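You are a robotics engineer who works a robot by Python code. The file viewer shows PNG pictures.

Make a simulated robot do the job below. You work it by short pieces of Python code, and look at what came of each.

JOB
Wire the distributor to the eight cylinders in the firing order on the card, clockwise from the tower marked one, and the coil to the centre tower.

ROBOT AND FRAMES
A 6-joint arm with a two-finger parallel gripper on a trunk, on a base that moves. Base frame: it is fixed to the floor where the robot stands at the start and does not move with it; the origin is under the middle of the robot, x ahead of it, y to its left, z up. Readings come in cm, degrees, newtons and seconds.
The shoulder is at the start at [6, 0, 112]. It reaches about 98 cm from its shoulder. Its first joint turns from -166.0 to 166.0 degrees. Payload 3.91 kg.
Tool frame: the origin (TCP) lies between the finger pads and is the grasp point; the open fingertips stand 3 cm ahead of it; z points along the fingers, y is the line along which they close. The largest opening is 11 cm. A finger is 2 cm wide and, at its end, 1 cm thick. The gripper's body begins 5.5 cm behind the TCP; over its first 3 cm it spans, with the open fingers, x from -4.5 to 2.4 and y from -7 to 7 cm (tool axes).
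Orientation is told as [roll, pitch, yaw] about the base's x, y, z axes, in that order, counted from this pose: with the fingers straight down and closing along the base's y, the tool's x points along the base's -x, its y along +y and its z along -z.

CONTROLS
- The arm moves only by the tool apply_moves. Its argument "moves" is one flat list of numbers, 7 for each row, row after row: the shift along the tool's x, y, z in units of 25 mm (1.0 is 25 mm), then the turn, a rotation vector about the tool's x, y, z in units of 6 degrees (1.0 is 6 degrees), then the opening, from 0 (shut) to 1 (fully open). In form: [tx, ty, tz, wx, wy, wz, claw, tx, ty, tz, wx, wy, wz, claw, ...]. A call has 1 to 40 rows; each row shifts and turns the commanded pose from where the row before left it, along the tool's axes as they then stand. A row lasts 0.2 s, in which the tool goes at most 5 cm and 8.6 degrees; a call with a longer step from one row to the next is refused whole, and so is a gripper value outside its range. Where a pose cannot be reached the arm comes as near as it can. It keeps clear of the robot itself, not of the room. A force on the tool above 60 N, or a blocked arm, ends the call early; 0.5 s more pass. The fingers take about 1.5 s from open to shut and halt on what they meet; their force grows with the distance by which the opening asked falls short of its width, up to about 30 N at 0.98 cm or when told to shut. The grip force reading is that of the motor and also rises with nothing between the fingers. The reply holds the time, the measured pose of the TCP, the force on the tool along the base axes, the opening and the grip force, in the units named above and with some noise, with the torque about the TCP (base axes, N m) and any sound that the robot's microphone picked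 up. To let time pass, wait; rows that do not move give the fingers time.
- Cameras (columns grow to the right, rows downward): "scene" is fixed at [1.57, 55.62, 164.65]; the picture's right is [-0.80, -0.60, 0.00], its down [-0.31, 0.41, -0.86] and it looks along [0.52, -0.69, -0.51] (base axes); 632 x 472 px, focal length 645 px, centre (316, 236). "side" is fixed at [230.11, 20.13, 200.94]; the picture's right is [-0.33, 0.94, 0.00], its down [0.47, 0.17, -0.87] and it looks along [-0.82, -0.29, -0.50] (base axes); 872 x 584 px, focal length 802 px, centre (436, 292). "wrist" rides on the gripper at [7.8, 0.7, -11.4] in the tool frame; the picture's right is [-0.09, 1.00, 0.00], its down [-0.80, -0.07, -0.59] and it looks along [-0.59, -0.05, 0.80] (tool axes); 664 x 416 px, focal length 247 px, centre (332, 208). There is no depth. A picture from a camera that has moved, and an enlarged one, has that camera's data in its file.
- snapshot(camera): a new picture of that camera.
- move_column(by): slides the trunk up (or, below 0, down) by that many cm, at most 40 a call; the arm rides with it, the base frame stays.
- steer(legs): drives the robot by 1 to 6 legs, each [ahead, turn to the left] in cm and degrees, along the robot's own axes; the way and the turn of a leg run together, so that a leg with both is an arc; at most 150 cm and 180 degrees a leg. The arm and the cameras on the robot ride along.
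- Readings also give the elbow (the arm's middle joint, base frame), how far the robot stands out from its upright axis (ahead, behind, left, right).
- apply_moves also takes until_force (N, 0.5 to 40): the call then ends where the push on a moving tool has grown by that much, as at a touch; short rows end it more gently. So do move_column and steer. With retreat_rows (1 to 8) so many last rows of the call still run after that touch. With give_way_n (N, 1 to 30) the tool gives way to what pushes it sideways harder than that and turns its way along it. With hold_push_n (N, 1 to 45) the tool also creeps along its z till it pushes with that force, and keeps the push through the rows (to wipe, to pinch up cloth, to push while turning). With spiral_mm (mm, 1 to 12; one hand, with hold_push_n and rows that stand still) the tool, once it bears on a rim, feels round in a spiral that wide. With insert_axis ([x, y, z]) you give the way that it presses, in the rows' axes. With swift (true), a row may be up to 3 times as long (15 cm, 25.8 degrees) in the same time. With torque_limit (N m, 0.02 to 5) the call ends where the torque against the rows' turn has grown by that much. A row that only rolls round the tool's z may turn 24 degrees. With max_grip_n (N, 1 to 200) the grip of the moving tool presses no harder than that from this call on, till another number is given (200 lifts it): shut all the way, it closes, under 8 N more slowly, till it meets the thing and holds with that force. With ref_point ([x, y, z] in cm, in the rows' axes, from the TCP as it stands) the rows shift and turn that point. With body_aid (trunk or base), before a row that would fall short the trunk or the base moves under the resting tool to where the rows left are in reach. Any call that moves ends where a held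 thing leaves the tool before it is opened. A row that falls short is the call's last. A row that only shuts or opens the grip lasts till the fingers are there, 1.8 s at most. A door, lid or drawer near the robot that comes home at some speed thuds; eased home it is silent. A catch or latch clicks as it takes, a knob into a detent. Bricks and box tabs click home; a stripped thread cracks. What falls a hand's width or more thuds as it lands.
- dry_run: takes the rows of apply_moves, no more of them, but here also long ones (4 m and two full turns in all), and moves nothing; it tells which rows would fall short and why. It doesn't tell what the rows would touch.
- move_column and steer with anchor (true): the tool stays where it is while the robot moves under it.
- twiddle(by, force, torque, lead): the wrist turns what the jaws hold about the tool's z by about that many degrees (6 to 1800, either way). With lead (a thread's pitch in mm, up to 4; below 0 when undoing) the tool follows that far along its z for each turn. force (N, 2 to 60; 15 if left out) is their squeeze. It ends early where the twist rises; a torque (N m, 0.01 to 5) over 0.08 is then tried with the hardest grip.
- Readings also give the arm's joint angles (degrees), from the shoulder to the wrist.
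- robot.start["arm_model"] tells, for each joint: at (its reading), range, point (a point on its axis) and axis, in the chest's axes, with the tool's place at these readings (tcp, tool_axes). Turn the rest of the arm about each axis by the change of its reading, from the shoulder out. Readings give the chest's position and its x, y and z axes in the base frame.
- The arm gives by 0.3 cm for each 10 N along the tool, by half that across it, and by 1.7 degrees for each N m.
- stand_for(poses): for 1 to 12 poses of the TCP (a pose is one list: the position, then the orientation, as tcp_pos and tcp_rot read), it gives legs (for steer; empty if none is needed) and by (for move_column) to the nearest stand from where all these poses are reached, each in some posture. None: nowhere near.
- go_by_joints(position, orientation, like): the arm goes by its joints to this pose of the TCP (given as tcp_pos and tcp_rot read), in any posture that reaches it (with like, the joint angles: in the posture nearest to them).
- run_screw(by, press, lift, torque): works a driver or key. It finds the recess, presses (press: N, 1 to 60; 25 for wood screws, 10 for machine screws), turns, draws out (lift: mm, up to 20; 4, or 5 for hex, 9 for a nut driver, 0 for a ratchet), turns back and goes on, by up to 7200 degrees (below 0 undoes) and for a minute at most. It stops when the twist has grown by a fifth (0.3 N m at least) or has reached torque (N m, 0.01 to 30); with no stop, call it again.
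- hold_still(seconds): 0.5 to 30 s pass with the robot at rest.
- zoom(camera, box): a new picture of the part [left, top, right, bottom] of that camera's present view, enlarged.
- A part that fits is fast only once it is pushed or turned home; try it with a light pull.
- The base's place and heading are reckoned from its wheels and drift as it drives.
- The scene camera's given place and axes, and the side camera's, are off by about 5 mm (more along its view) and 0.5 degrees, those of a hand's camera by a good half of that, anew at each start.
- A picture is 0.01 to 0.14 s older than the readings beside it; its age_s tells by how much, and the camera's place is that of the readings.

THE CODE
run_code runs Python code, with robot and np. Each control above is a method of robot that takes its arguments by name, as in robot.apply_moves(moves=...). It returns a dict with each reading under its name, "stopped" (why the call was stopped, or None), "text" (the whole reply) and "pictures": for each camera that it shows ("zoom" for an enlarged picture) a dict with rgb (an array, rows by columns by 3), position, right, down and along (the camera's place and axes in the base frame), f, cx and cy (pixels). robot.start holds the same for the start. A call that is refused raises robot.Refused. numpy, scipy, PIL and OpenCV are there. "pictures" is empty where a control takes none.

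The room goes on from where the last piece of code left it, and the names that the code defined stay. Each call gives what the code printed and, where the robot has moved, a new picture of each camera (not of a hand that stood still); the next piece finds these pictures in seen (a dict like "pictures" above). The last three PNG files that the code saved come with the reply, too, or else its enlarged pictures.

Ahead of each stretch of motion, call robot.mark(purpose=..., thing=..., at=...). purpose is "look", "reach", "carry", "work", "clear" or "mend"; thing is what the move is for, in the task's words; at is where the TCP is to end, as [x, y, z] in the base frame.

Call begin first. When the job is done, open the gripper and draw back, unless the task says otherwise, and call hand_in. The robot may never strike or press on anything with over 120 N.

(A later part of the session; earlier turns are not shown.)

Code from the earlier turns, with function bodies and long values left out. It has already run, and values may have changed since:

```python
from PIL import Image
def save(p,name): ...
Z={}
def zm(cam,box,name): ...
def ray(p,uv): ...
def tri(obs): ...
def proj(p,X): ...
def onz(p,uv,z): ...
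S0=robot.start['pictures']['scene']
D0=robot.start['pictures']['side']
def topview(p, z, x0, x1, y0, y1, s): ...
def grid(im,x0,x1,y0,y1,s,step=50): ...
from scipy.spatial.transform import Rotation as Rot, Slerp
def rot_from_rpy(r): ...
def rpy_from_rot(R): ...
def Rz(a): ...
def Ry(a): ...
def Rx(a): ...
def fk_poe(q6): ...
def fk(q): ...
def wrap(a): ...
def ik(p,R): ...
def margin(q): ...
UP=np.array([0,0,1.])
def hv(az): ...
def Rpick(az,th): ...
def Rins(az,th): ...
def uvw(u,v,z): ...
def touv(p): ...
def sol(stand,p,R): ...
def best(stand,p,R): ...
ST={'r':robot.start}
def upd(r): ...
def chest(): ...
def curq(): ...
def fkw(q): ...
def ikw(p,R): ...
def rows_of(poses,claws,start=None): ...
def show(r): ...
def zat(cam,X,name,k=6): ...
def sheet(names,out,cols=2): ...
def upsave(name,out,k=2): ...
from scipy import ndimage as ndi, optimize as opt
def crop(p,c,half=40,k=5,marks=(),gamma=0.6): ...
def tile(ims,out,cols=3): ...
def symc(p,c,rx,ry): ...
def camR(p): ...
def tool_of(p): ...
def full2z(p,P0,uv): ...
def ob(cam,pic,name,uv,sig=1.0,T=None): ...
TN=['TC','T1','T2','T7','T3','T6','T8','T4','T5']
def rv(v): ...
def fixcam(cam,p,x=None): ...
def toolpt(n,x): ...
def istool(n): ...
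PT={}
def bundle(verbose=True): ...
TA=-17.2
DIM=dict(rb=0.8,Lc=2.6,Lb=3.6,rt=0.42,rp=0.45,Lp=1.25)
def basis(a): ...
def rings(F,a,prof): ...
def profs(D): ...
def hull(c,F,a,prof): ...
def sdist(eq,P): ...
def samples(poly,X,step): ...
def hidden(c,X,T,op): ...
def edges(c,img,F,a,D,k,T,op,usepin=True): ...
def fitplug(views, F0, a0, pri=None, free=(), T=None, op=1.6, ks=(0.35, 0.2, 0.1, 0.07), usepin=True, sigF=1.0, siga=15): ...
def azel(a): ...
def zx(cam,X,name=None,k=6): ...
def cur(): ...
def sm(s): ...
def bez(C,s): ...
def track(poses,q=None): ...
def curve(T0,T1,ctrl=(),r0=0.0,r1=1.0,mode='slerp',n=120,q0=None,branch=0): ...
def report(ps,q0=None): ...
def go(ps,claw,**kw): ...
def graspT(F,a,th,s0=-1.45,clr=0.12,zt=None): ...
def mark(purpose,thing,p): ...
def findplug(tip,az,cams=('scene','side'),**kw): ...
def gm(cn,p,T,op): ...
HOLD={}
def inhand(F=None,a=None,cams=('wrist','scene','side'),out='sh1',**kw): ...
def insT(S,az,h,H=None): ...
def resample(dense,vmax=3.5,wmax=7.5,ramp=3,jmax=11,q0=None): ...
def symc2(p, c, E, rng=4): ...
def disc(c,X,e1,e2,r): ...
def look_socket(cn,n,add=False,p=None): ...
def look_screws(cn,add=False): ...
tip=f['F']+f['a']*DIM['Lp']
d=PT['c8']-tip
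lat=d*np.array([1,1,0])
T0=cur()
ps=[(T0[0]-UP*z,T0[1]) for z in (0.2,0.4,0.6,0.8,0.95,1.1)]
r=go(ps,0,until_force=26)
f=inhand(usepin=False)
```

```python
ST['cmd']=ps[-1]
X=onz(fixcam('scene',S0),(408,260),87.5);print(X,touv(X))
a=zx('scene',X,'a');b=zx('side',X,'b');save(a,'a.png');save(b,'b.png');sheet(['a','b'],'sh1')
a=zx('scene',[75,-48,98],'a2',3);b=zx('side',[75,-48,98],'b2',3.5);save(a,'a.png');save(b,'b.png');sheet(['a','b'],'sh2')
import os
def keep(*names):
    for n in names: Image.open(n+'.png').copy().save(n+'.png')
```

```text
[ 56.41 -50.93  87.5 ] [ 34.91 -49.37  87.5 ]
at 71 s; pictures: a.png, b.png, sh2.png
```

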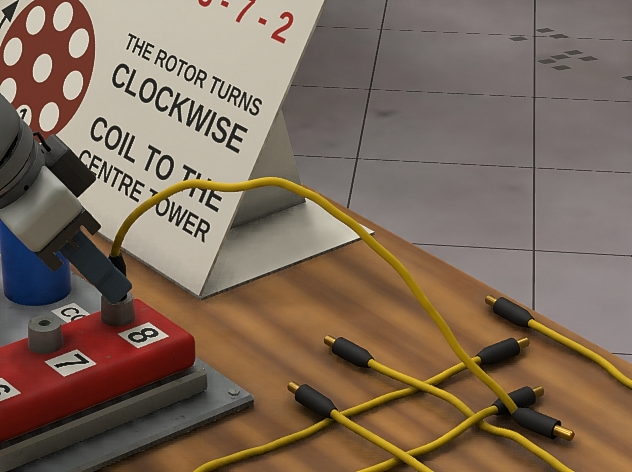

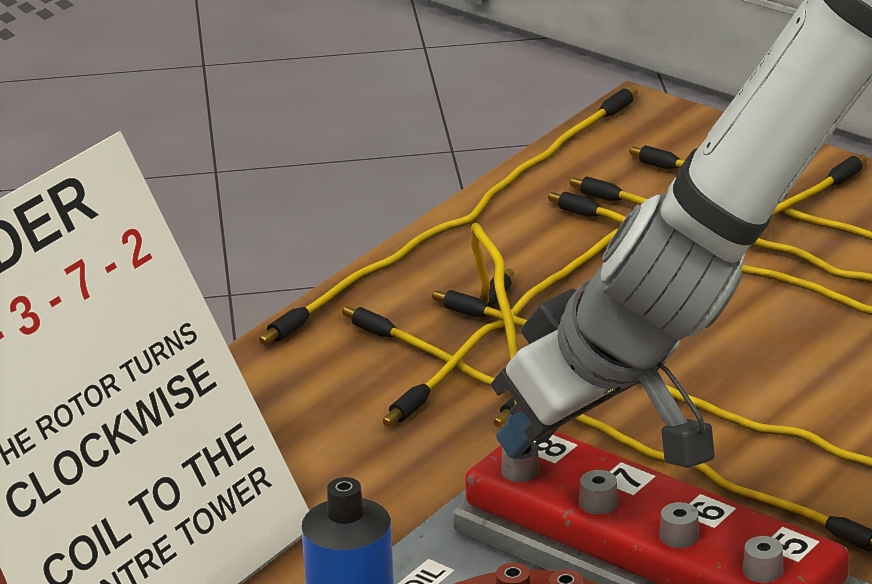

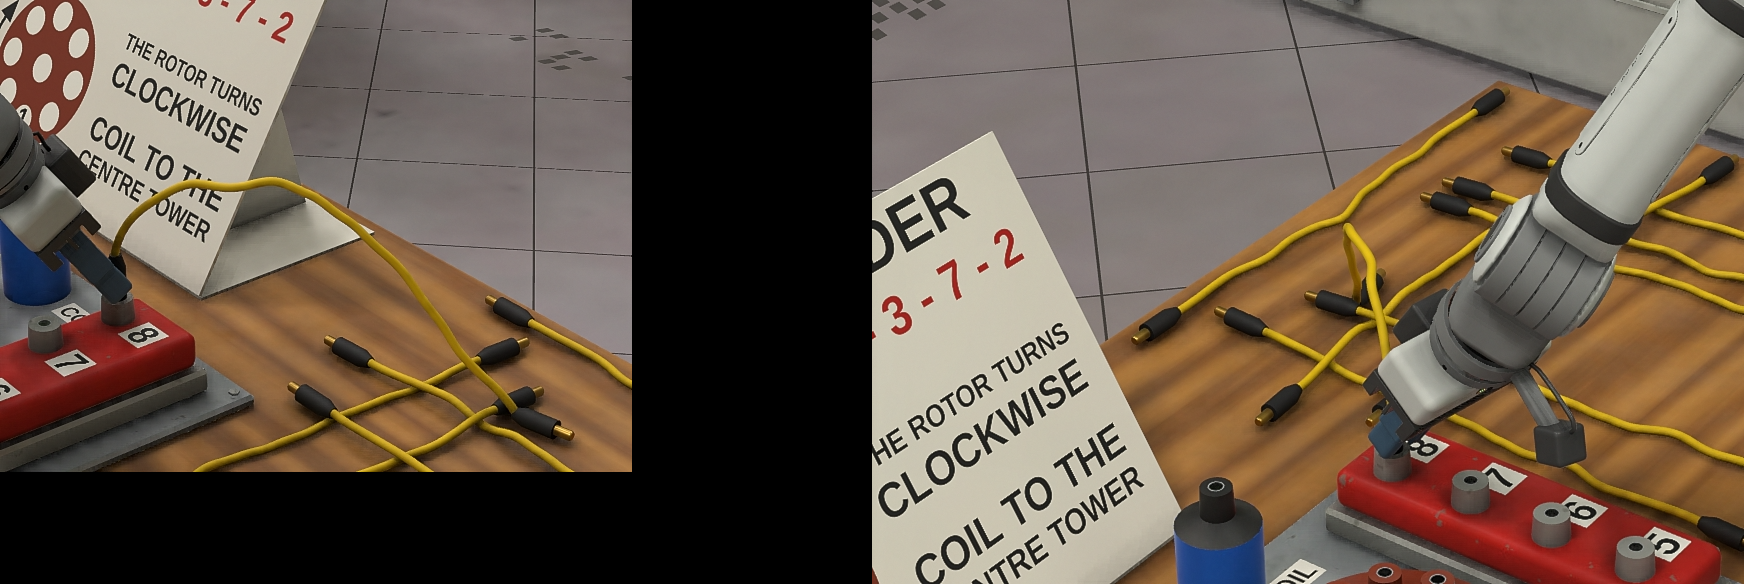

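```python
def polyd(P,q):
    P=np.array(P,float);A=P[:-1];B=P[1:];d=B-A;t=np.clip(((q[:,None]-A)*d).sum(-1)/(d*d).sum(-1),0,1)
    return np.linalg.norm(q[:,None]-(A+t[...,None]*d),axis=-1).min(1)
cs_=fixcam('scene',Z['a2']);cd_=fixcam('side',Z['b2'])
def cross(cs,uv,cd,poly,zr=(86,122)):
    zs=np.arange(*zr,.05);X=np.array([onz(cs,uv,z) for z in zs]);d=polyd(poly,proj(cd,X));i=d.argmin();return X[i],d[i]
for uv in [(130,215),(160,193),(195,183),(240,186),(275,182),(330,207),(375,240),(420,292),(460,350),(490,385),(513,408)]:
    o=[cross(cs_,uv,cd_,pl) for pl in ([(530,420),(515,355),(503,300),(497,255),(476,228)],[(476,228),(478,260),(486,300),(493,298)])]
    print(uv,[(touv(x).round(1),round(d,1)) for x,d in o])
tip=onz(cs_,(572,436),86.8);rear=onz(cs_,(514,414),87);print(tip,rear,np.linalg.norm(tip-rear));az=azel(tip-rear)[0]
fit=findplug(tip,az);print(touv(fit['F']),azel(fit['a'])[0]-TA)
tile(fit['ims'],'sh1');sheet(['a','b'],'sh2');save(Z['a'],'a.png');save(Z['b'],'b.png');sheet(['a','b'],'sh2');keep('sh1')
```

```text
(130, 215) [(array([ 58.6, -29.2, 100.7]), np.float64(0.0)), (array([ 58.1, -28.8, 101.1]), np.float64(57.2))]
(160, 193) [(array([ 57.2, -30.9, 102.5]), np.float64(0.2)), (array([ 57.4, -31.1, 102.4]), np.float64(18.5))]
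(195, 183) [(array([ 55.3, -32.7, 103.5]), np.float64(0.7)), (array([ 56.3, -33.4, 102.9]), np.float64(0.6))]
(240, 186) [(array([ 52.9, -35. , 103.5]), np.float64(0.8)), (array([ 53.8, -35.7, 103. ]), np.float64(0.8))]
(275, 182) [(array([ 51.7, -37.2, 103.7]), np.float64(0.6)), (array([ 51.9, -37.4, 103.5]), np.float64(0.0))]
(330, 207) [(array([ 48.7, -39.9, 102. ]), np.float64(0.7)), (array([ 48.7, -39.9, 102. ]), np.float64(0.7))]
(375, 240) [(array([ 46. , -41.9,  99.8]), np.float64(0.4)), (array([ 46.1, -42. ,  99.7]), np.float64(0.3))]
(420, 292) [(array([ 42.6, -43.5,  96.4]), np.float64(0.5)), (array([ 43.3, -44.1,  95.9]), np.float64(0.2))]
(460, 350) [(array([ 39.7, -44.9,  92.4]), np.float64(0.0)), (array([ 40.6, -45.8,  91.6]), np.float64(0.5))]
(490, 385) [(array([ 37.7, -46.3,  89.8]), np.float64(0.5)), (array([ 38.6, -47.2,  89. ]), np.float64(0.0))]
(513, 408) [(array([ 36.3, -47.4,  88.1]), np.float64(0.0)), (array([ 37.1, -48.3,  87.3]), np.float64(0.3))]
[ 53.89 -50.43  86.8 ] [ 58.66 -50.35  87.  ] 4.772485302490556
F [ 55.17 -50.45  86.82] [178.3  -1.6] sd [0.02 0.02 0.02 0.62 0.56] [90, 40]
[ 33.59 -49.28  86.82] 195.5
at 71 s; pictures: b.png, sh2.png, sh1.png
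```

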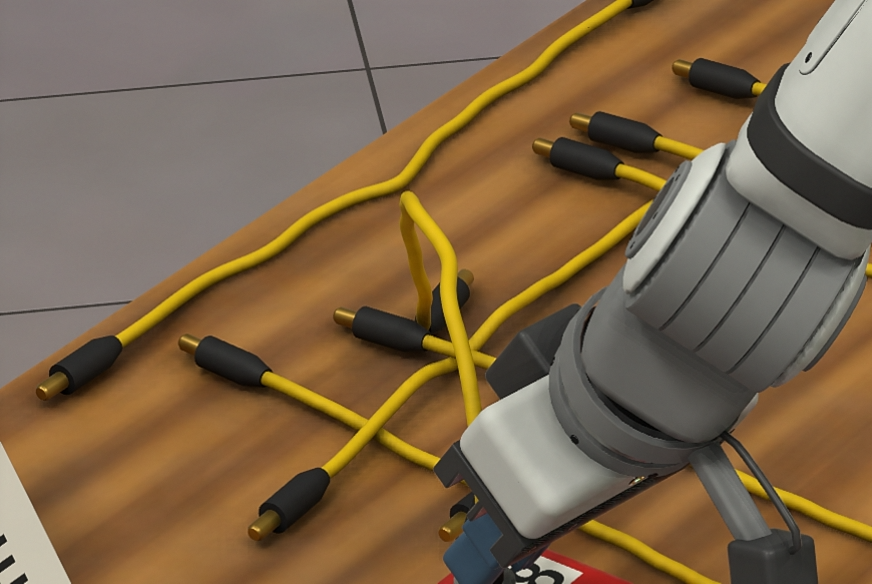

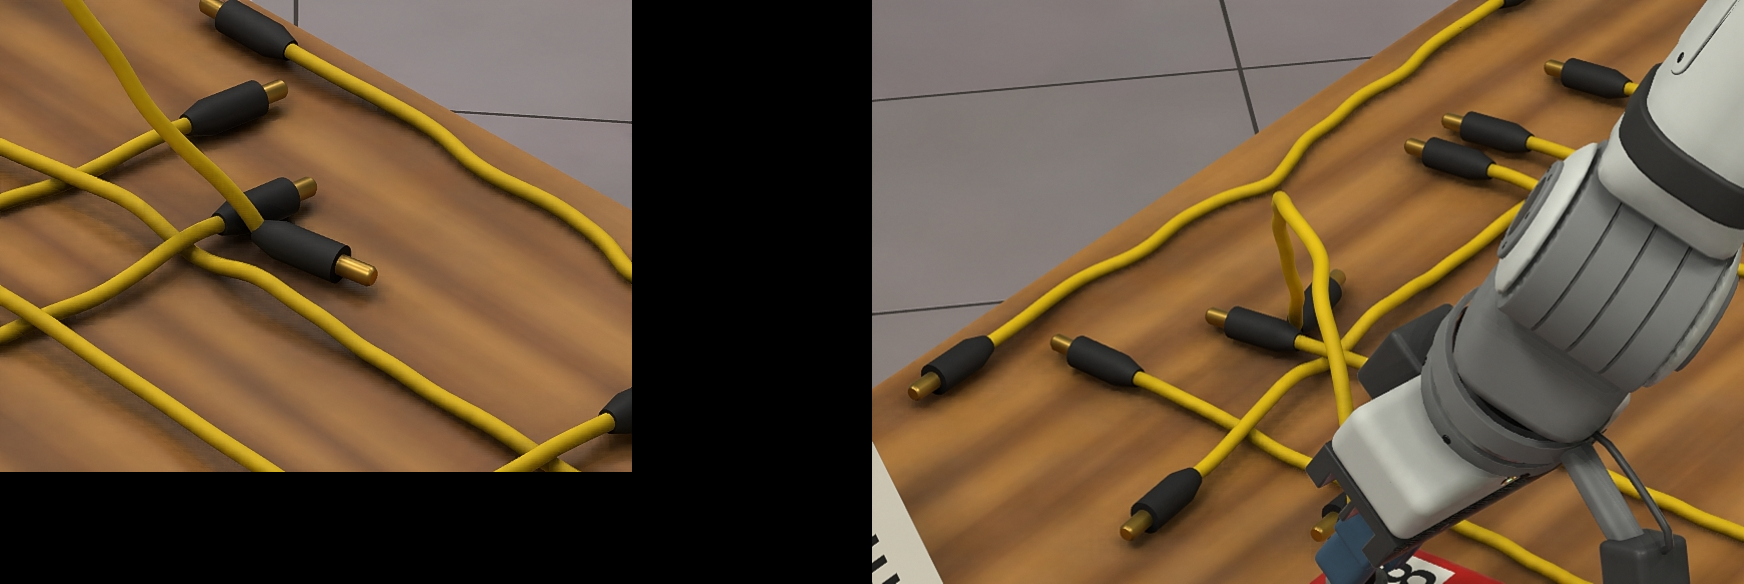

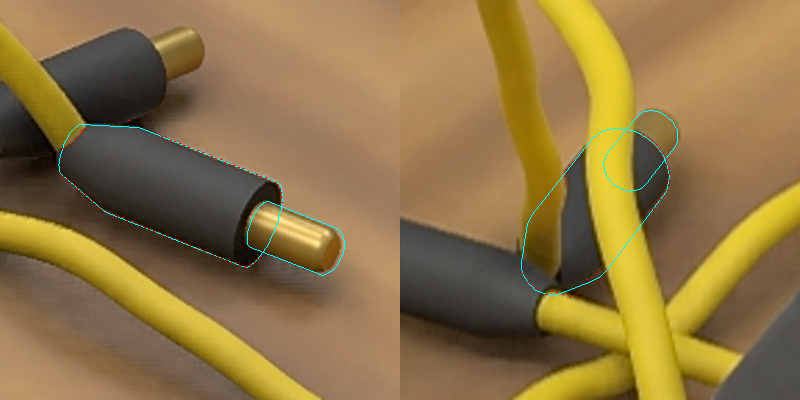

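```python
def boxd(E,lo,hi):
    d=np.maximum(np.array(lo)-E,E-np.array(hi));return np.linalg.norm(np.maximum(d,0),axis=-1)+np.minimum(d.max(-1),0)
def segd(E,a,b):
    a=np.array(a,float);d=np.array(b,float)-a;t=np.clip((E-a)@d/(d@d),0,1);return np.linalg.norm(E-a-t[:,None]*d,axis=1)
def handd(T,op,P,fingers=True):
    E=(P-T[0])@T[1];h=op/2;Ea=E*[1,0,1]+np.abs(E)*[0,1,0];o={}
    if fingers: o['fing']=np.minimum(boxd(Ea,(-1,h,.3),(1,h+1,3)),boxd(Ea,(-1.1,h,-5.5),(1.1,h+1.65,.3)))
    o['body']=boxd(E,(-2.5,-6.1,-10.8),(2.5,6.1,-5.5));o['box']=boxd(E,(-4.6,-1.9,-11),(-2.4,1.9,-6.5))
    o['flange']=segd(E,(0,0,-13.5),(0,0,-18))-4;o['wrist']=segd(E,(0,0,-20.4),(0,0,-20.6))-6
    o['cam']=np.minimum(np.linalg.norm(E-[8.5,.7,-12.3],axis=1)-2.4,segd(E,(3,.7,-13.5),(8.3,.7,-12.5))-1.2)
    return o
def clear(T,op,P,rad=0.33,fingers=True):
    o=handd(T,op,P,fingers);k=min(o,key=lambda k:(o[k]-rad).min());return round(float((o[k]-rad).min()),1),k
def dens(P,step=.5):
    P=np.array(P,float);L=np.r_[0,np.cumsum(np.linalg.norm(np.diff(P,axis=0),axis=1))];t=np.arange(0,L[-1],step)
    return np.c_[[np.interp(t,L,P[:,k]) for k in range(3)]].T
def fromuv(P): return np.array([uvw(*p) for p in P])
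def cyl(c,r,z0,z1,top=True):
    A=np.linspace(0,2*np.pi,max(8,int(r*8)),endpoint=False);o=[np.c_[c[0]+r*np.cos(A),c[1]+r*np.sin(A),np.full(len(A),z)] for z in np.linspace(z0,z1,max(2,int((z1-z0)/.7)))]
    if top:
        for rr in np.arange(r-.8,0,-.8): o.append(np.c_[c[0]+rr*np.cos(A),c[1]+rr*np.sin(A),np.full(len(A),z1)])
    return np.vstack(o)
SOCK=TN+[f'c{i}' for i in range(1,9)]+['coil'];DONE=['c8']
def engine(skip=()):
    o=[cyl(PT['TC'],7.4,90,92.6),cyl(PT['coil'],2.7,87,96.3)]
    for n in SOCK:
        if n in skip: continue
        o.append(cyl(PT[n],1.3 if n[0]=='c' and n!='coil' else 1.08,PT[n][2]-2,PT[n][2]))
        if n in DONE: o.append(cyl(PT[n],.75,PT[n][2],PT[n][2]+2.6));o.append(cyl(PT[n],.45,PT[n][2]+2.6,PT[n][2]+4.5))
    for a,b,s in (('c5','c8',-1),('c1','c4',1)):
        m=touv((PT[a]+PT[b])/2);g=np.array([[m[0]+du,m[1]+dv,92.0] for du in np.arange(-2.5,5.1,.8)*s for dv in np.arange(-12.5,12.6,.8)]);o.append(fromuv(g))
    return np.vstack(o)
cordC=dens(fromuv([(58.9,-27.8,97.4),(58.6,-29.2,100.7),(57.2,-30.9,102.5),(55.3,-32.7,103.5),(52.9,-35,103.5),(51.7,-37.2,103.7),(48.7,-39.9,102),(46,-41.9,99.8),(42.8,-43.7,96.3),(40.2,-45.4,92),(38.3,-46.9,89.3),(37.1,-48.3,87.3)]))
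def s0_of(th): return -0.28-2*np.cos(np.radians(th))
for th in (25,30,35,40,45,55):
    Tg=graspT(fit['F'],fit['a'],th,s0_of(th));Hh=dict(F=Tg[1].T@(fit['F']-Tg[0]),a=Tg[1].T@hv(azel(fit['a'])[0]))
    o=handd(Tg,2.8,cordC);print(th,{k:round(v.min()-.33,1) for k,v in o.items()},ikw(*Tg)[0].round(0))
    for az in (-90,-105):
        Ti=insT(PT['T8'],TA+az,0,Hh);print('    ins',az,clear(Ti,2.2,engine(['T8']),0),clear(Ti,2.2,engine(),0,False),[x.round(0) for x in ikw(*Ti)])
# card corners
for uv_s,uv_d in [((246,67),(138,358)),((339,105),(288,277)),((294,220),(345,392)),((207,163),(208,491))]:
    X,e=tri([(fixcam('scene',S0),uv_s),(fixcam('side',D0),uv_d)]);print(touv(X),np.round(e,1))
```

```text
25 {'fing': np.float64(1.0), 'body': np.float64(0.7), 'box': np.float64(0.1), 'flange': np.float64(1.9), 'wrist': np.float64(2.9), 'cam': np.float64(6.9)} [ -8.  67.  56. -30.  58. -82.]
    ins -90 (0.6, 'fing') (2.5, 'body') [array([ -61.,   44.,  111., -105.,   56.,  153.]), array([-61.,  44., 111.,  75., -56., -27.])]
    ins -105 (0.6, 'fing') (2.7, 'body') [array([-63.,  48., 101., -85.,  63., 145.]), array([-63.,  48., 101.,  95., -63., -35.])]
30 {'fing': np.float64(0.8), 'body': np.float64(-0.0), 'box': np.float64(0.1), 'flange': np.float64(0.9), 'wrist': np.float64(1.6), 'cam': np.float64(5.8)} [ -9.  67.  56. -36.  59. -77.]
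    ins -90 (0.7, 'fing') (3.3, 'body') [array([ -61.,   42.,  111., -101.,   51.,  149.]), array([-61.,  42., 111.,  79., -51., -31.])]
    ins -105 (0.8, 'fing') (3.4, 'body') [array([-63.,  46., 101., -82.,  59., 142.]), array([-63.,  46., 101.,  98., -59., -38.])]
35 {'fing': np.float64(0.5), 'body': np.float64(-0.7), 'box': np.float64(0.1), 'flange': np.float64(-0.0), 'wrist': np.float64(0.4), 'cam': np.float64(4.7)} [-10.  68.  56. -41.  60. -72.]
    ins -90 (0.8, 'fing') (4.0, 'body') [array([-60.,  40., 110., -96.,  46., 143.]), array([-60.,  40., 110.,  84., -46., -37.])]
    ins -105 (0.8, 'fing') (4.0, 'body') [array([-62.,  45., 101., -77.,  55., 137.]), array([-62.,  45., 101., 103., -55., -43.])]
40 {'fing': np.float64(0.1), 'body': np.float64(-1.7), 'box': np.float64(0.7), 'flange': np.float64(-0.7), 'wrist': np.float64(-0.6), 'cam': np.float64(3.6)} [-12.  69.  57. -47.  62. -68.]
    ins -90 (0.9, 'fing') (4.6, 'body') [array([-58.,  39., 109., -90.,  41., 136.]), array([-58.,  39., 109.,  90., -41., -44.])]
    ins -105 (0.8, 'fing') (4.7, 'body') [array([-60.,  43., 100., -72.,  51., 132.]), array([-60.,  43., 100., 108., -51., -48.])]
45 {'fing': np.float64(-0.5), 'body': np.float64(-2.5), 'box': np.float64(1.4), 'flange': np.float64(-0.9), 'wrist': np.float64(-1.1), 'cam': np.float64(2.5)} [-13.  70.  56. -52.  64. -64.]
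    ins -90 (0.9, 'fing') (5.3, 'body') [array([-57.,  38., 108., -82.,  37., 128.]), array([-57.,  38., 108.,  98., -37., -52.])]
    ins -105 (0.8, 'fing') (5.3, 'body') [array([-59.,  42.,  99., -67.,  48., 126.]), array([-59.,  42.,  99., 113., -48., -54.])]
55 {'fing': np.float64(-0.7), 'body': np.float64(-1.8), 'box': np.float64(2.7), 'flange': np.float64(0.0), 'wrist': np.float64(-0.3), 'cam': np.float64(1.2)} [-15.  73.  55. -61.  69. -58.]
    ins -90 (0.9, 'fing') (6.3, 'body') [array([-54.,  37., 104., -61.,  32., 106.]), array([-54.,  37., 104., 119., -32., -74.])]
    ins -105 (0.8, 'fing') (6.4, 'body') [array([-56.,  40.,  97., -53.,  43., 111.]), array([-56.,  40.,  97., 127., -43., -69.])]
[107.98 -55.8  112.85] [0.1 0.1]
[ 66.64 -55.33 112.9 ] [0.2 0.2]
[ 66.17 -40.74  86.27] [0.6 0.6]
[108.43 -40.77  87.  ] [0.2 0.2]
at 71 s; pictures: none, as the robot has not moved
```

```python
def pathclear(ps,op,P,rad=.33,skip0=0,skip1=0,fingers=True):
    op=np.broadcast_to(op,len(ps));o=[(clear(T,w,P,rad,fingers),i) for i,(T,w) in enumerate(zip(ps,op)) if skip0<=i<len(ps)-skip1]
    return min(o)
def line(T0,T1,n=20): return curve(T0,T1,n=n)
TH=28;Tg=graspT(fit['F'],fit['a'],TH,s0_of(TH));Tpre=(Tg[0]-Tg[1][:,2]*3+UP*2,Tg[1])
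Tc=ST['cmd'];Tm=cur();Trel=(Tc[0]+UP*(Tm[0]-Tc[0])[2],Tc[1]);zt_=Trel[1][:,2]
d=line(Trel,(Trel[0]-zt_*3,Trel[1]),8)[:-1]+curve((Trel[0]-zt_*3,Trel[1]),Tpre,[Trel[0]-zt_*12+UP*2,uvw(36,-30,118),Tpre[0]-Tg[1][:,2]*6+UP*8],0.05,0.8)
ps=resample(d);report(ps)
print(pathclear(ps,2.5,cordC[4:],skip0=0),pathclear(ps,2.5,engine(['c8']),0))
print([clear(T,2.5,cordC[4:]) for T in ps]);print(track(ps).round(0)[::3])
```

```text
rows 28 margin 28.9 min|q5| 24.6 max dq [ 2.  5.  5.  6.  3. 11.] end [-10.  63.  57. -32.  62. -80.]
((1.0, 'box'), 27) ((2.9, 'fing'), 0)
[(1.8, 'fing'), (1.8, 'fing'), (2.4, 'fing'), (2.9, 'fing'), (3.4, 'fing'), (3.8, 'fing'), (4.2, 'fing'), (4.5, 'fing'), (4.8, 'fing'), (5.1, 'fing'), (5.5, 'fing'), (5.8, 'fing'), (6.2, 'fing'), (6.7, 'fing'), (7.0, 'fing'), (7.4, 'fing'), (7.9, 'fing'), (8.1, 'fing'), (7.9, 'fing'), (7.7, 'fing'), (7.2, 'fing'), (6.8, 'fing'), (6.2, 'fing'), (5.1, 'box'), (3.4, 'box'), (2.0, 'box'), (1.3, 'box'), (1.0, 'box')]
[[-35.  32. 115. -76.  25. 114.]
 [-35.  23. 118. -61.  26.  95.]
 [-30.  19. 117. -45.  27.  63.]
 [-25.  18. 113. -30.  31.  31.]
 [-20.  20. 107. -20.  39.  -0.]
 [-16.  25.  97. -19.  49. -27.]
 [-13.  33.  86. -22.  57. -49.]
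 [-12.  43.  74. -27.  63. -69.]
 [-10.  56.  61. -31.  64. -80.]
 [-10.  63.  57. -32.  62. -80.]]
at 71 s; pictures: none, as the robot has not moved
```

```python
def go(ps,claw,start=None,quiet=False,**kw):
    claw=np.broadcast_to(claw,len(ps));st=start if start is not None else cur()
    for i in range(0,len(ps),40):
        r=upd(robot.apply_moves(moves=rows_of(ps[i:i+40],claw[i:i+40],start=st if i==0 else ps[i-1]),**kw))
        if r['stopped']: break
    T=cur();ST['cmd']=T if r['stopped'] else ps[-1]
    if not quiet: print('t',r['t'],'stop',r['stopped'],'err',T[0]-ps[-1][0],np.degrees(Rot.from_matrix(T[1]@ps[-1][1].T).as_rotvec()),'F',r['ft_force'],'Tq',r['wrist_torque'],'open',r['opening'],r['grip_force'],r.get('heard'))
    return r
mark('clear','lead for cylinder 8, cylinder end',Trel[0]-zt_*3)
r=go([Trel,Trel],[0,0.22],start=Tc)
mark('reach','lead for cylinder 8, distributor end',Tg[0])
r=go(ps,np.r_[[0.22]*8,[0.26]*(len(ps)-8)],start=Trel)
def refit(fit,cams=('wrist','scene','side'),out='sh1'):
    T=cur();vs=[(cn,zx(cn,fit['F']-fit['a'],k=(3.5 if cn=='wrist' else 6))) for cn in cams]
    f=fitplug(vs,fit['F'],fit['a'],T=T,op=ST['r']['opening'],usepin=False,ks=(.4,.25,.12,.07));print('moved',f['F']-fit['F'],'F',f['F'],azel(f['a']),f['n'],f['sd'])
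    tile(f['ims'],out,4);save(vs[0][1],'wz.png');return f
f3=refit(fit)
```

```text
t 71.4 stop None err [ 0.11 -0.05 -0.12] [ 0.18  0.44 -0.  ] F [-0.3, 0.7, -0.3] Tq [-0.03, 0.02, 0.0] open 2.45 0.3 None
t 77.6 stop None err [-0.08 -0.12  0.1 ] [-0.19  0.22 -0.17] F [-0.5, -0.7, -0.2] Tq [0.0, 0.0, -0.02] open 2.9 0.0 None
moved [ 0.06 -0.05 -0.04] F [ 55.24 -50.5   86.78] [175.7   0.1] [110, 87, 40] [0.01 0.01 0.01 0.21 0.5 ]
at 78 s; pictures: scene, wrist, side, sh1.png, wz.png
```

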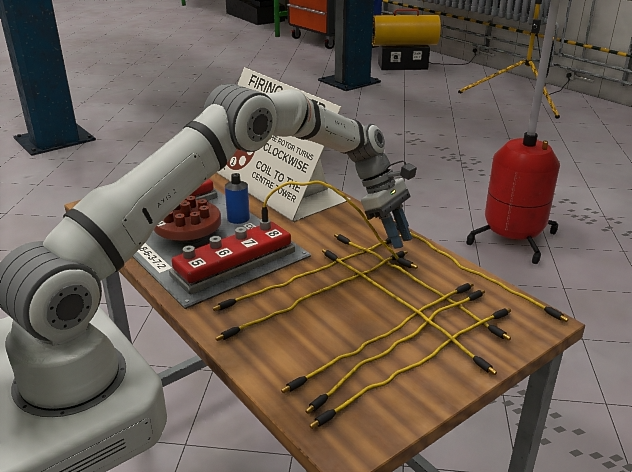

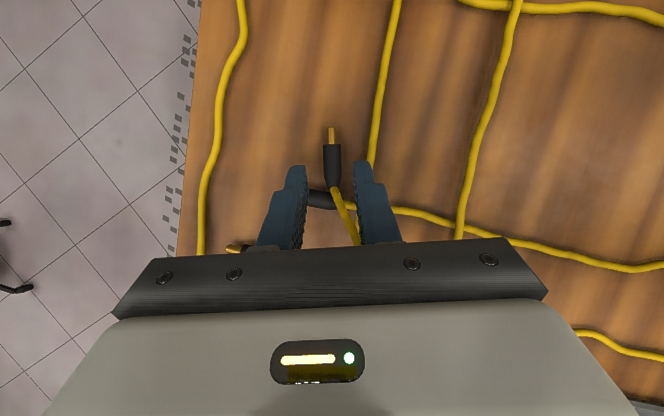

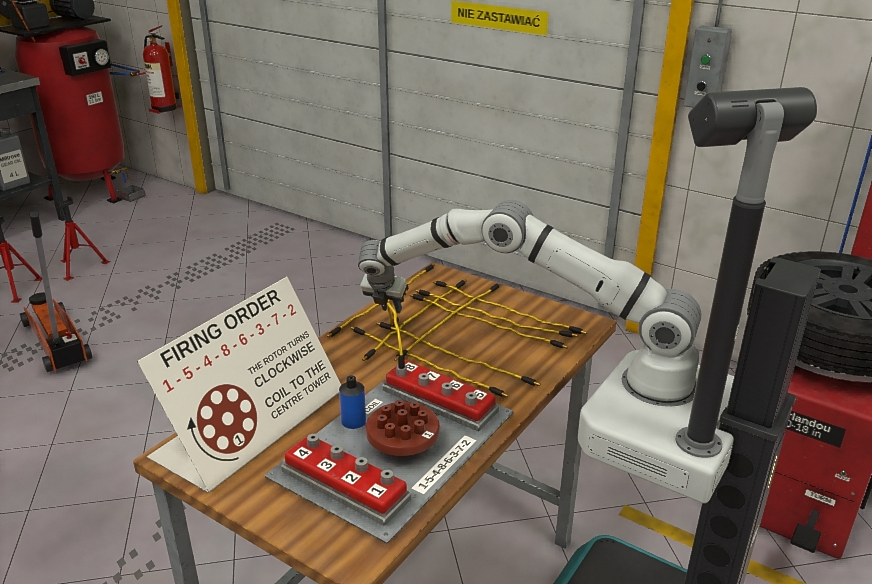

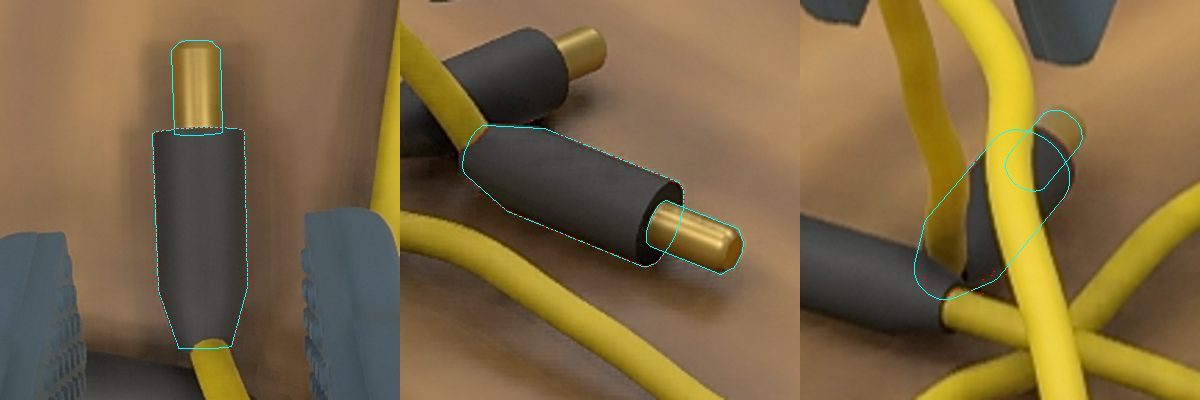

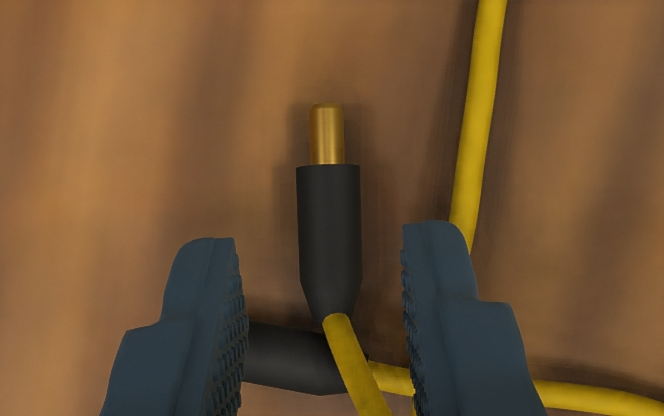

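```python
def grasp(f3,th,claw,s0=None,clr=.12,zt=None,cams=('wrist','scene','side')):
    Tg=graspT(f3['F'],f3['a'],th,s0_of(th) if s0 is None else s0,clr,zt)
    ps=resample(curve(cur(),Tg,[Tg[0]+UP*1.5],0,.7),1.2,ramp=2)
    r=go(ps,claw,until_force=4)
    if r['stopped']: print('STOPPED');return None
    r=upd(robot.apply_moves(moves=[0,0,0,0,0,0,0]));print('open',r['opening'],r['grip_force'],r['ft_force'])
    f=inhand(f3['F'],f3['a'],cams=cams,siga=1.5);HOLD.update(F=f['Ft'],a=f['at']);print('moved',f['F']-f3['F'],azel(f['a']))
    return f
f=grasp(f3,TH,0.26)
```

```text
t 80.1 stop None err [-0.05 -0.12  0.08] [0.11 0.31 0.22] F [-0.4, 0.7, 0.1] Tq [-0.01, -0.01, -0.01] open 2.9 0.1 None
open 1.34 30.3 [-0.4, 0.6, 0.2]
in hand F [ 1.01 -0.01  3.59] tilt 30.7 yaw 0.2 sd [0.01 0.01 0.02 0.28 0.74] [48, 29, 12]
moved [ 0.   -0.16 -0.1 ] [175.8  -2.3]
at 81 s; pictures: scene, wrist, side, sh1.png
```

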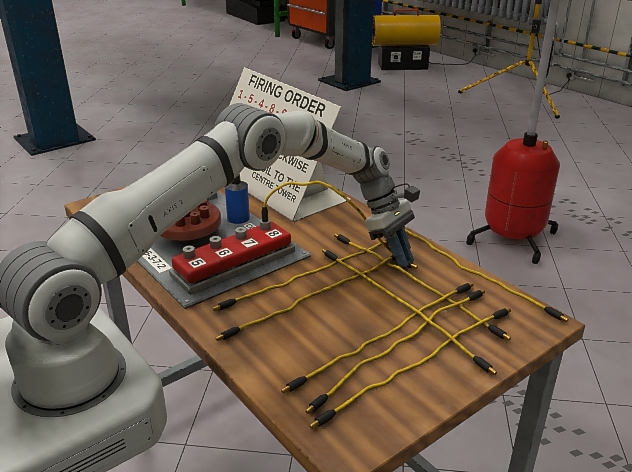

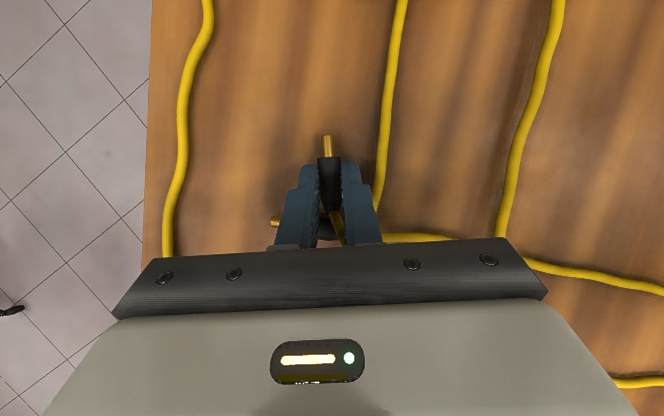

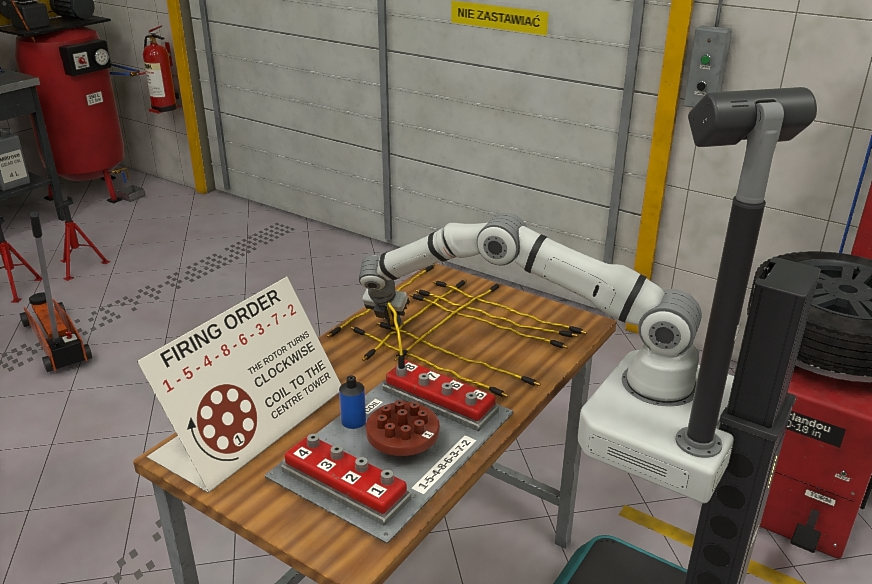

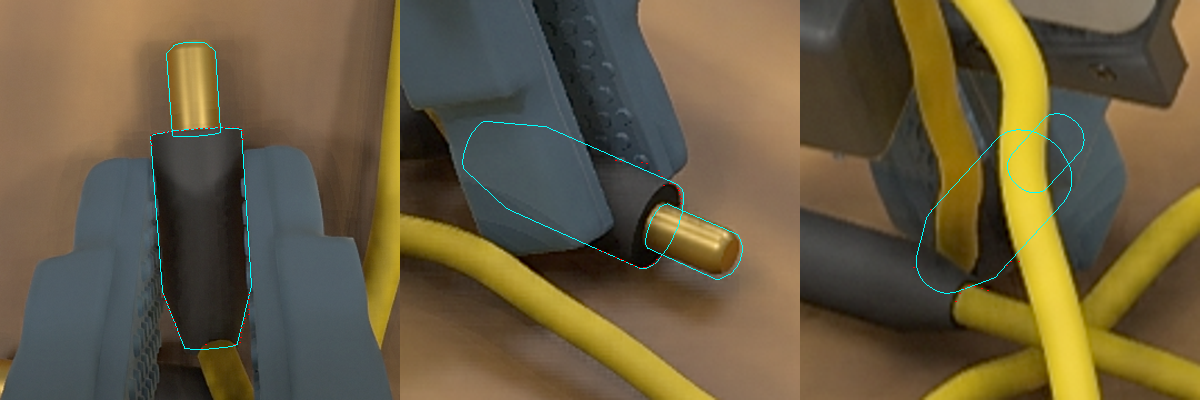

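```python
HOLD['a']=np.array([np.cos(np.radians(29.5)),0,np.sin(np.radians(29.5))]);HOLD['F']=np.array([1.01,0,3.55])
def trace(ps,other,step=3):
    for T in ps[::step]+[ps[-1]]:
        F=T[0]+T[1]@HOLD['F'];a=T[1]@HOLD['a'];rear=F-a*3.5;o=PT[other]+UP*3.5 if isinstance(other,str) else other
        e=azel(a);z=azel(T[1][:,2])
        print(touv(F).round(0),'pin az/el',round(wrap(e[0]-TA)),round(e[1]),'tool',round(wrap(z[0]-TA)),round(z[1]),'span',round(np.linalg.norm(rear-o)),'other in tool',(T[1].T@(o+UP*5-T[0])).round(0))
def plugclear(ps,P,skip1=0):
    o=[]
    for i,T in enumerate(ps[:len(ps)-skip1]):
        F=T[0]+T[1]@HOLD['F'];a=T[1]@HOLD['a'];o.append((round(float(min(segd(P,F-a*3.5,F).min()-.75,segd(P,F,F+a*1.1).min()-.4)),1),i))
    return min(o)
Th=insT(PT['T8'],TA-92,DIM['Lp']+0.8);T0=cur()
ps=resample(curve(T0,Th,[T0[0]+UP*17,uvw(40,-14,112),uvw(66,-8,110),Th[0]+UP*9],0.04,0.8),3.2);report(ps)
trace(ps,'c8');print(pathclear(ps,1.4,engine(),0),plugclear(ps,engine(),2));print(track(ps).round(0)[::4])
```

```text
rows 34 margin 10.8 min|q5| 11.8 max dq [ 6.  6.  8.  8.  7. 11.] end [-61.  40. 110. -97.  52. 146.]
[ 34. -49.  88.] pin az/el -167 -1 tool -167 -62 span 32 other in tool [-18.  15. -24.]
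[ 35. -46.  94.] pin az/el -172 -5 tool -161 -66 span 28 other in tool [-20.  14. -16.]
[ 37. -39. 100.] pin az/el 177 -18 tool -135 -71 span 22 other in tool [-18.  13.  -7.]
[ 41. -33. 102.] pin az/el 167 -32 tool -103 -68 span 17 other in tool [-13.  11.   0.]
[ 45. -28. 104.] pin az/el 160 -46 tool -90 -60 span 15 other in tool [-9. 10.  5.]
[ 48. -26. 105.] pin az/el 157 -52 tool -87 -55 span 14 other in tool [-7.  8.  7.]
[ 49. -24. 105.] pin az/el 154 -57 tool -86 -51 span 14 other in tool [-6.  7.  8.]
[ 52. -23. 105.] pin az/el 152 -64 tool -86 -47 span 14 other in tool [-4.  5. 10.]
[ 58. -19. 106.] pin az/el 146 -76 tool -88 -38 span 15 other in tool [-2.  1. 13.]
[ 67. -17. 105.] pin az/el 141 -90 tool -92 -30 span 18 other in tool [-2. -7. 15.]
[ 76. -19. 102.] pin az/el 143 -90 tool -92 -30 span 21 other in tool [ -4. -16.  12.]
[ 78. -20.  97.] pin az/el 143 -90 tool -92 -30 span 21 other in tool [ -8. -18.   9.]
[ 78. -20.  97.] pin az/el 143 -90 tool -92 -30 span 21 other in tool [ -8. -18.   9.]
((2.5, 'fing'), 33) (3.4, 31)
[[  -9.   67.   54.  -33.   61.  -78.]
 [  -8.   49.   75.  -27.   53.  -67.]
 [ -10.   28.  103.  -20.   33.  -44.]
 [ -16.   16.  121.  -31.   16.   -5.]
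 [ -20.   12.  128.  -62.   12.   39.]
 [ -26.   10.  132.  -94.   15.   83.]
 [ -42.   11.  136. -108.   32.  126.]
 [ -59.   24.  124.  -97.   50.  143.]
 [ -61.   39.  111.  -96.   52.  145.]]
at 81 s; pictures: none, as the robot has not moved
```

```python
ps=resample(curve(T0,Th,[T0[0]+UP*22,uvw(44,-18,120),uvw(70,-10,114),Th[0]+UP*9],0.12,0.9),3.2);report(ps)
trace(ps,'c8');print(pathclear(ps,1.4,engine(),0),plugclear(ps,engine(),2));print(track(ps).round(0)[::4])
```

```text
rows 33 margin 20.4 min|q5| 22.4 max dq [ 4.  5.  6.  7.  5. 11.] end [-61.  40. 110. -97.  52. 146.]
[ 34. -49.  88.] pin az/el -167 -1 tool -167 -62 span 32 other in tool [-18.  15. -24.]
[ 34. -48.  95.] pin az/el -167 -1 tool -167 -62 span 29 other in tool [-21.  13. -17.]
[ 37. -42. 102.] pin az/el -175 -8 tool -157 -67 span 24 other in tool [-20.  12.  -7.]
[ 42. -35. 107.] pin az/el 175 -20 tool -127 -71 span 19 other in tool [-15.  11.   2.]
[ 47. -30. 109.] pin az/el 165 -36 tool -98 -66 span 17 other in tool [-8.  9.  8.]
[ 52. -26. 110.] pin az/el 159 -48 tool -89 -58 span 16 other in tool [-3.  6. 11.]
[ 56. -23. 110.] pin az/el 155 -56 tool -87 -52 span 16 other in tool [-0.  3. 13.]
[ 59. -21. 110.] pin az/el 152 -64 tool -86 -47 span 17 other in tool [ 1. -0. 14.]
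[ 64. -20. 109.] pin az/el 147 -73 tool -87 -40 span 18 other in tool [ 2. -5. 15.]
[ 72. -18. 106.] pin az/el 142 -86 tool -91 -32 span 20 other in tool [ -0. -13.  14.]
[ 78. -19. 100.] pin az/el 143 -90 tool -92 -30 span 21 other in tool [ -6. -18.  10.]
[ 78. -20.  97.] pin az/el 143 -90 tool -92 -30 span 21 other in tool [ -8. -18.   9.]
((2.5, 'fing'), 32) (3.4, 30)
[[ -9.  67.  54. -33.  61. -78.]
 [-10.  53.  65. -30.  63. -76.]
 [-12.  33.  88. -22.  52. -58.]
 [-18.  16. 109. -19.  35. -27.]
 [-27.   9. 120. -37.  24.  16.]
 [-36.   8. 125. -64.  23.  59.]
 [-47.  11. 126. -86.  33. 102.]
 [-60.  28. 117. -93.  50. 137.]
 [-61.  40. 110. -97.  52. 146.]]
at 81 s; pictures: none, as the robot has not moved
```

```python
mark('carry','lead for cylinder 8, distributor end',insT(PT['T8'],TA-92,0)[0])
r=go(ps,0)
def aim(n,**kw):
    f=inhand(usepin=True,**kw);tip=f['F']+f['a']*DIM['Lp'];print('tip-socket',tip-PT[n],'lean',np.degrees(f['a'][:2]).round(1));f['tip']=tip;return f
f=aim('T8')
tile([look_socket('wrist',n) for n in ('T8','T4','T6','TC')],'sh2',4)
```

```text
t 88.1 stop None err [-0.05  0.17  0.17] [ 0.03 -0.51 -0.12] F [0.3, 1.6, 0.1] Tq [-0.01, -0.03, 0.01] open 1.34 29.8 None
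in hand F [ 1.13 -0.01  3.38] tilt 28.5 yaw -0.3 sd [0.01 0.01 0.01 0.31 0.16] [92, 52, 25]
tip-socket [0.05 0.4  0.95] lean [0.6 1.1]
wrist T8 off cm [-0.09 -0.01] misfit 0.3
wrist T4 off cm [-0.08 -0.  ] misfit 0.19
wrist T6 off cm [-0.08 -0.02] misfit 0.96
wrist TC off cm [0.02 0.03] misfit 1.53
at 88 s; pictures: scene, wrist, side, sh1.png, sh2.png
```

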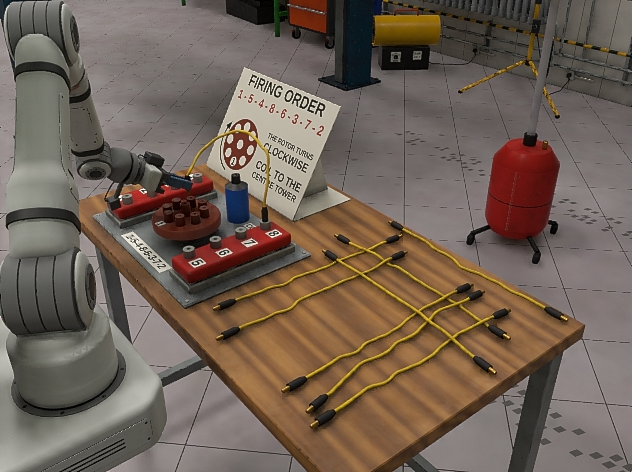

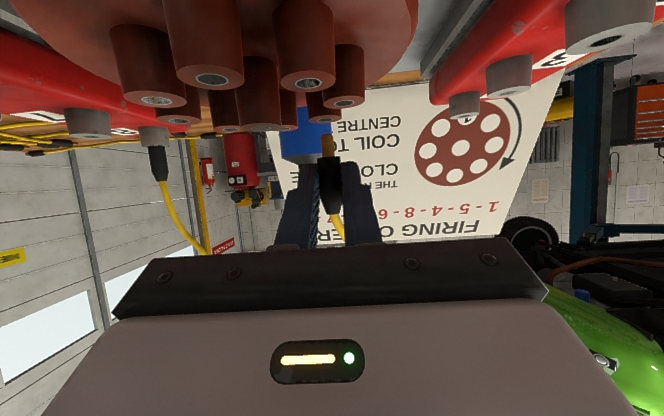

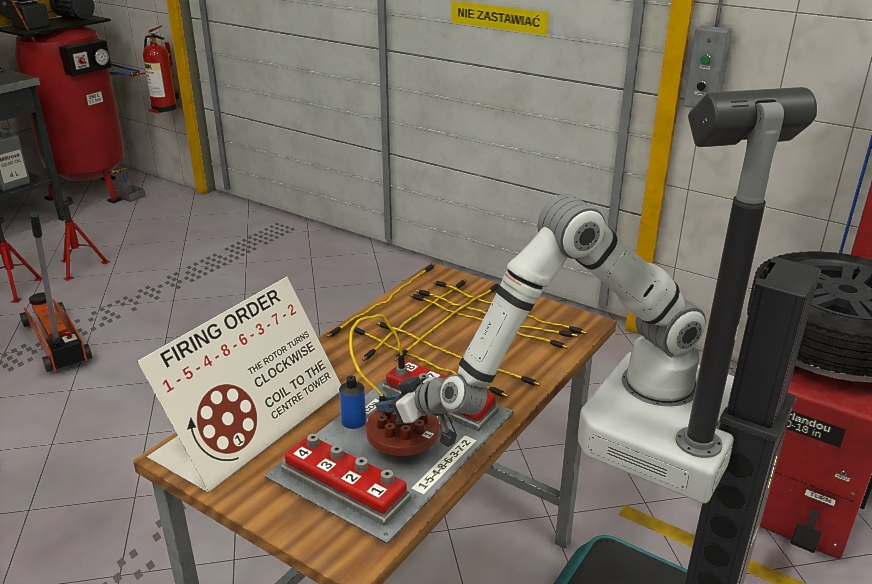

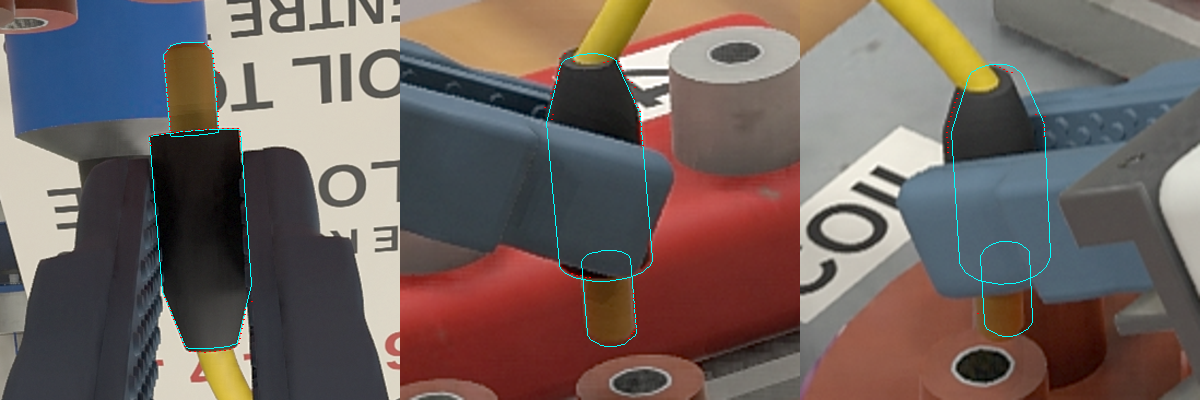

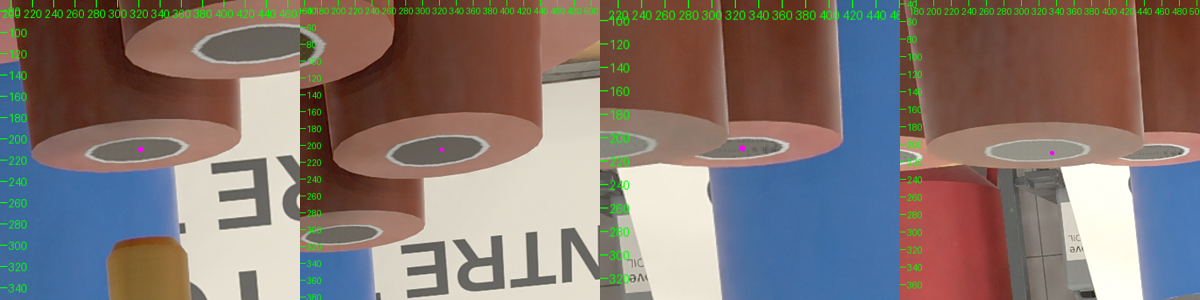

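```python
def sock_off(cn,n,p=None):
    p=p or zx(cn,PT[n]);c=fixcam(cn,p);p0,E=disc(c,PT[n],np.array([1.,0,0]),np.array([0,1.,0]),.68)
    sc=c['f']/((PT[n]-c['position'])@c['along']);g=np.asarray(p['rgb'],float).mean(-1)
    H,W=g.shape
    if not(10<p0[0]<W-10 and 10<p0[1]<H-10): return np.zeros(2),9
    # coarse: find the thin bright ring
    A=np.linspace(0,2*np.pi,48,endpoint=False);C=np.vstack([np.cos(A),np.sin(A)])/.68;best=(-1e9,)
    for i in np.arange(-.25,.251,.02):
        for j in np.arange(-.25,.251,.02):
            v=[ndi.map_coordinates(g,((E@C)*rr+(p0+np.array([i,j])*sc-.5)[:,None])[::-1],order=1,mode='nearest') for rr in (.36,.485,.62)]
            s=np.clip(v[1]-v[0],-40,40).mean()+np.clip(v[1]-v[2],-40,40).mean()
            if s>best[0]: best=(s,i,j)
    uv,m=symc2(p,p0+np.array(best[1:])*sc,E,1.5)
    return (uv-p0)/sc,m
def aim(n,refs=None,cams=('wrist','scene','side'),out='sh1',usepin=True,F=None,a=None,siga=3):
    T=cur();op=ST['r']['opening']
    if F is None: F=T[0]+T[1]@HOLD['F'];a=T[1]@HOLD['a']
    vs=[]
    for cn in cams:
        p=zx(cn,F-a*.6,k=(3.5 if cn=='wrist' else 6))
        if cn=='wrist':
            offs=[sock_off(cn,m) for m in (refs or [n])];print('ref',[(o.round(2),round(m,2)) for o,m in offs])
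            good=[o for o,m in offs if m<.5]
            if good:
                o=np.mean(good,0);sh=-(o[0]*p['right']+o[1]*p['down']);p=dict(p);p['position']=p['position']+sh;T=(T[0]+sh,T[1]);F=F+sh
        vs.append((cn,p))
    y=T[1][:,1]
    f=fitplug(vs,F,a,T=T,op=max(op,1.4),pri=lambda F,a:[(a@y)/.02,((F-a*1.7-T[0])@y)/.1],usepin=usepin,ks=(.3,.2,.12,.08,.07),siga=siga)
    f['Ft']=T[1].T@(f['F']-T[0]);f['at']=T[1].T@f['a'];f['tip']=f['F']+f['a']*DIM['Lp'];f['vs']=vs;f['T']=T
    print('in hand',f['Ft'],np.degrees(np.arctan2(f['at'][2],f['at'][0])).round(1),'tip-socket',f['tip']-PT[n],'lean',np.degrees(f['a'][:2]).round(1),f['n'],f['sd'])
    if out: tile(f['ims'],out,4)
    return f
f=aim('T8',['T8','T4','TC','T5'])
f_=aim('T8',cams=('scene','side'),out='sh2')
```

```text
ref [(array([-0.09, -0.01]), np.float64(0.3)), (array([-0.08, -0.  ]), np.float64(0.19)), (array([-0.09, -0.01]), np.float64(0.28)), (array([-0.08,  0.01]), np.float64(0.28))]
in hand [ 1.11 -0.01  3.41] 28.5 tip-socket [0.11 0.34 0.95] lean [0.5 1. ] [91, 51, 39] [0.01 0.01 0.01 0.28 0.15]
in hand [1.09 0.12 3.41] 28.0 tip-socket [0.13 0.33 0.97] lean [-0.1  1.9] [43, 37] [0.01 0.01 0.02 0.26 0.34]
at 88 s; pictures: sh1.png, sh2.png
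```

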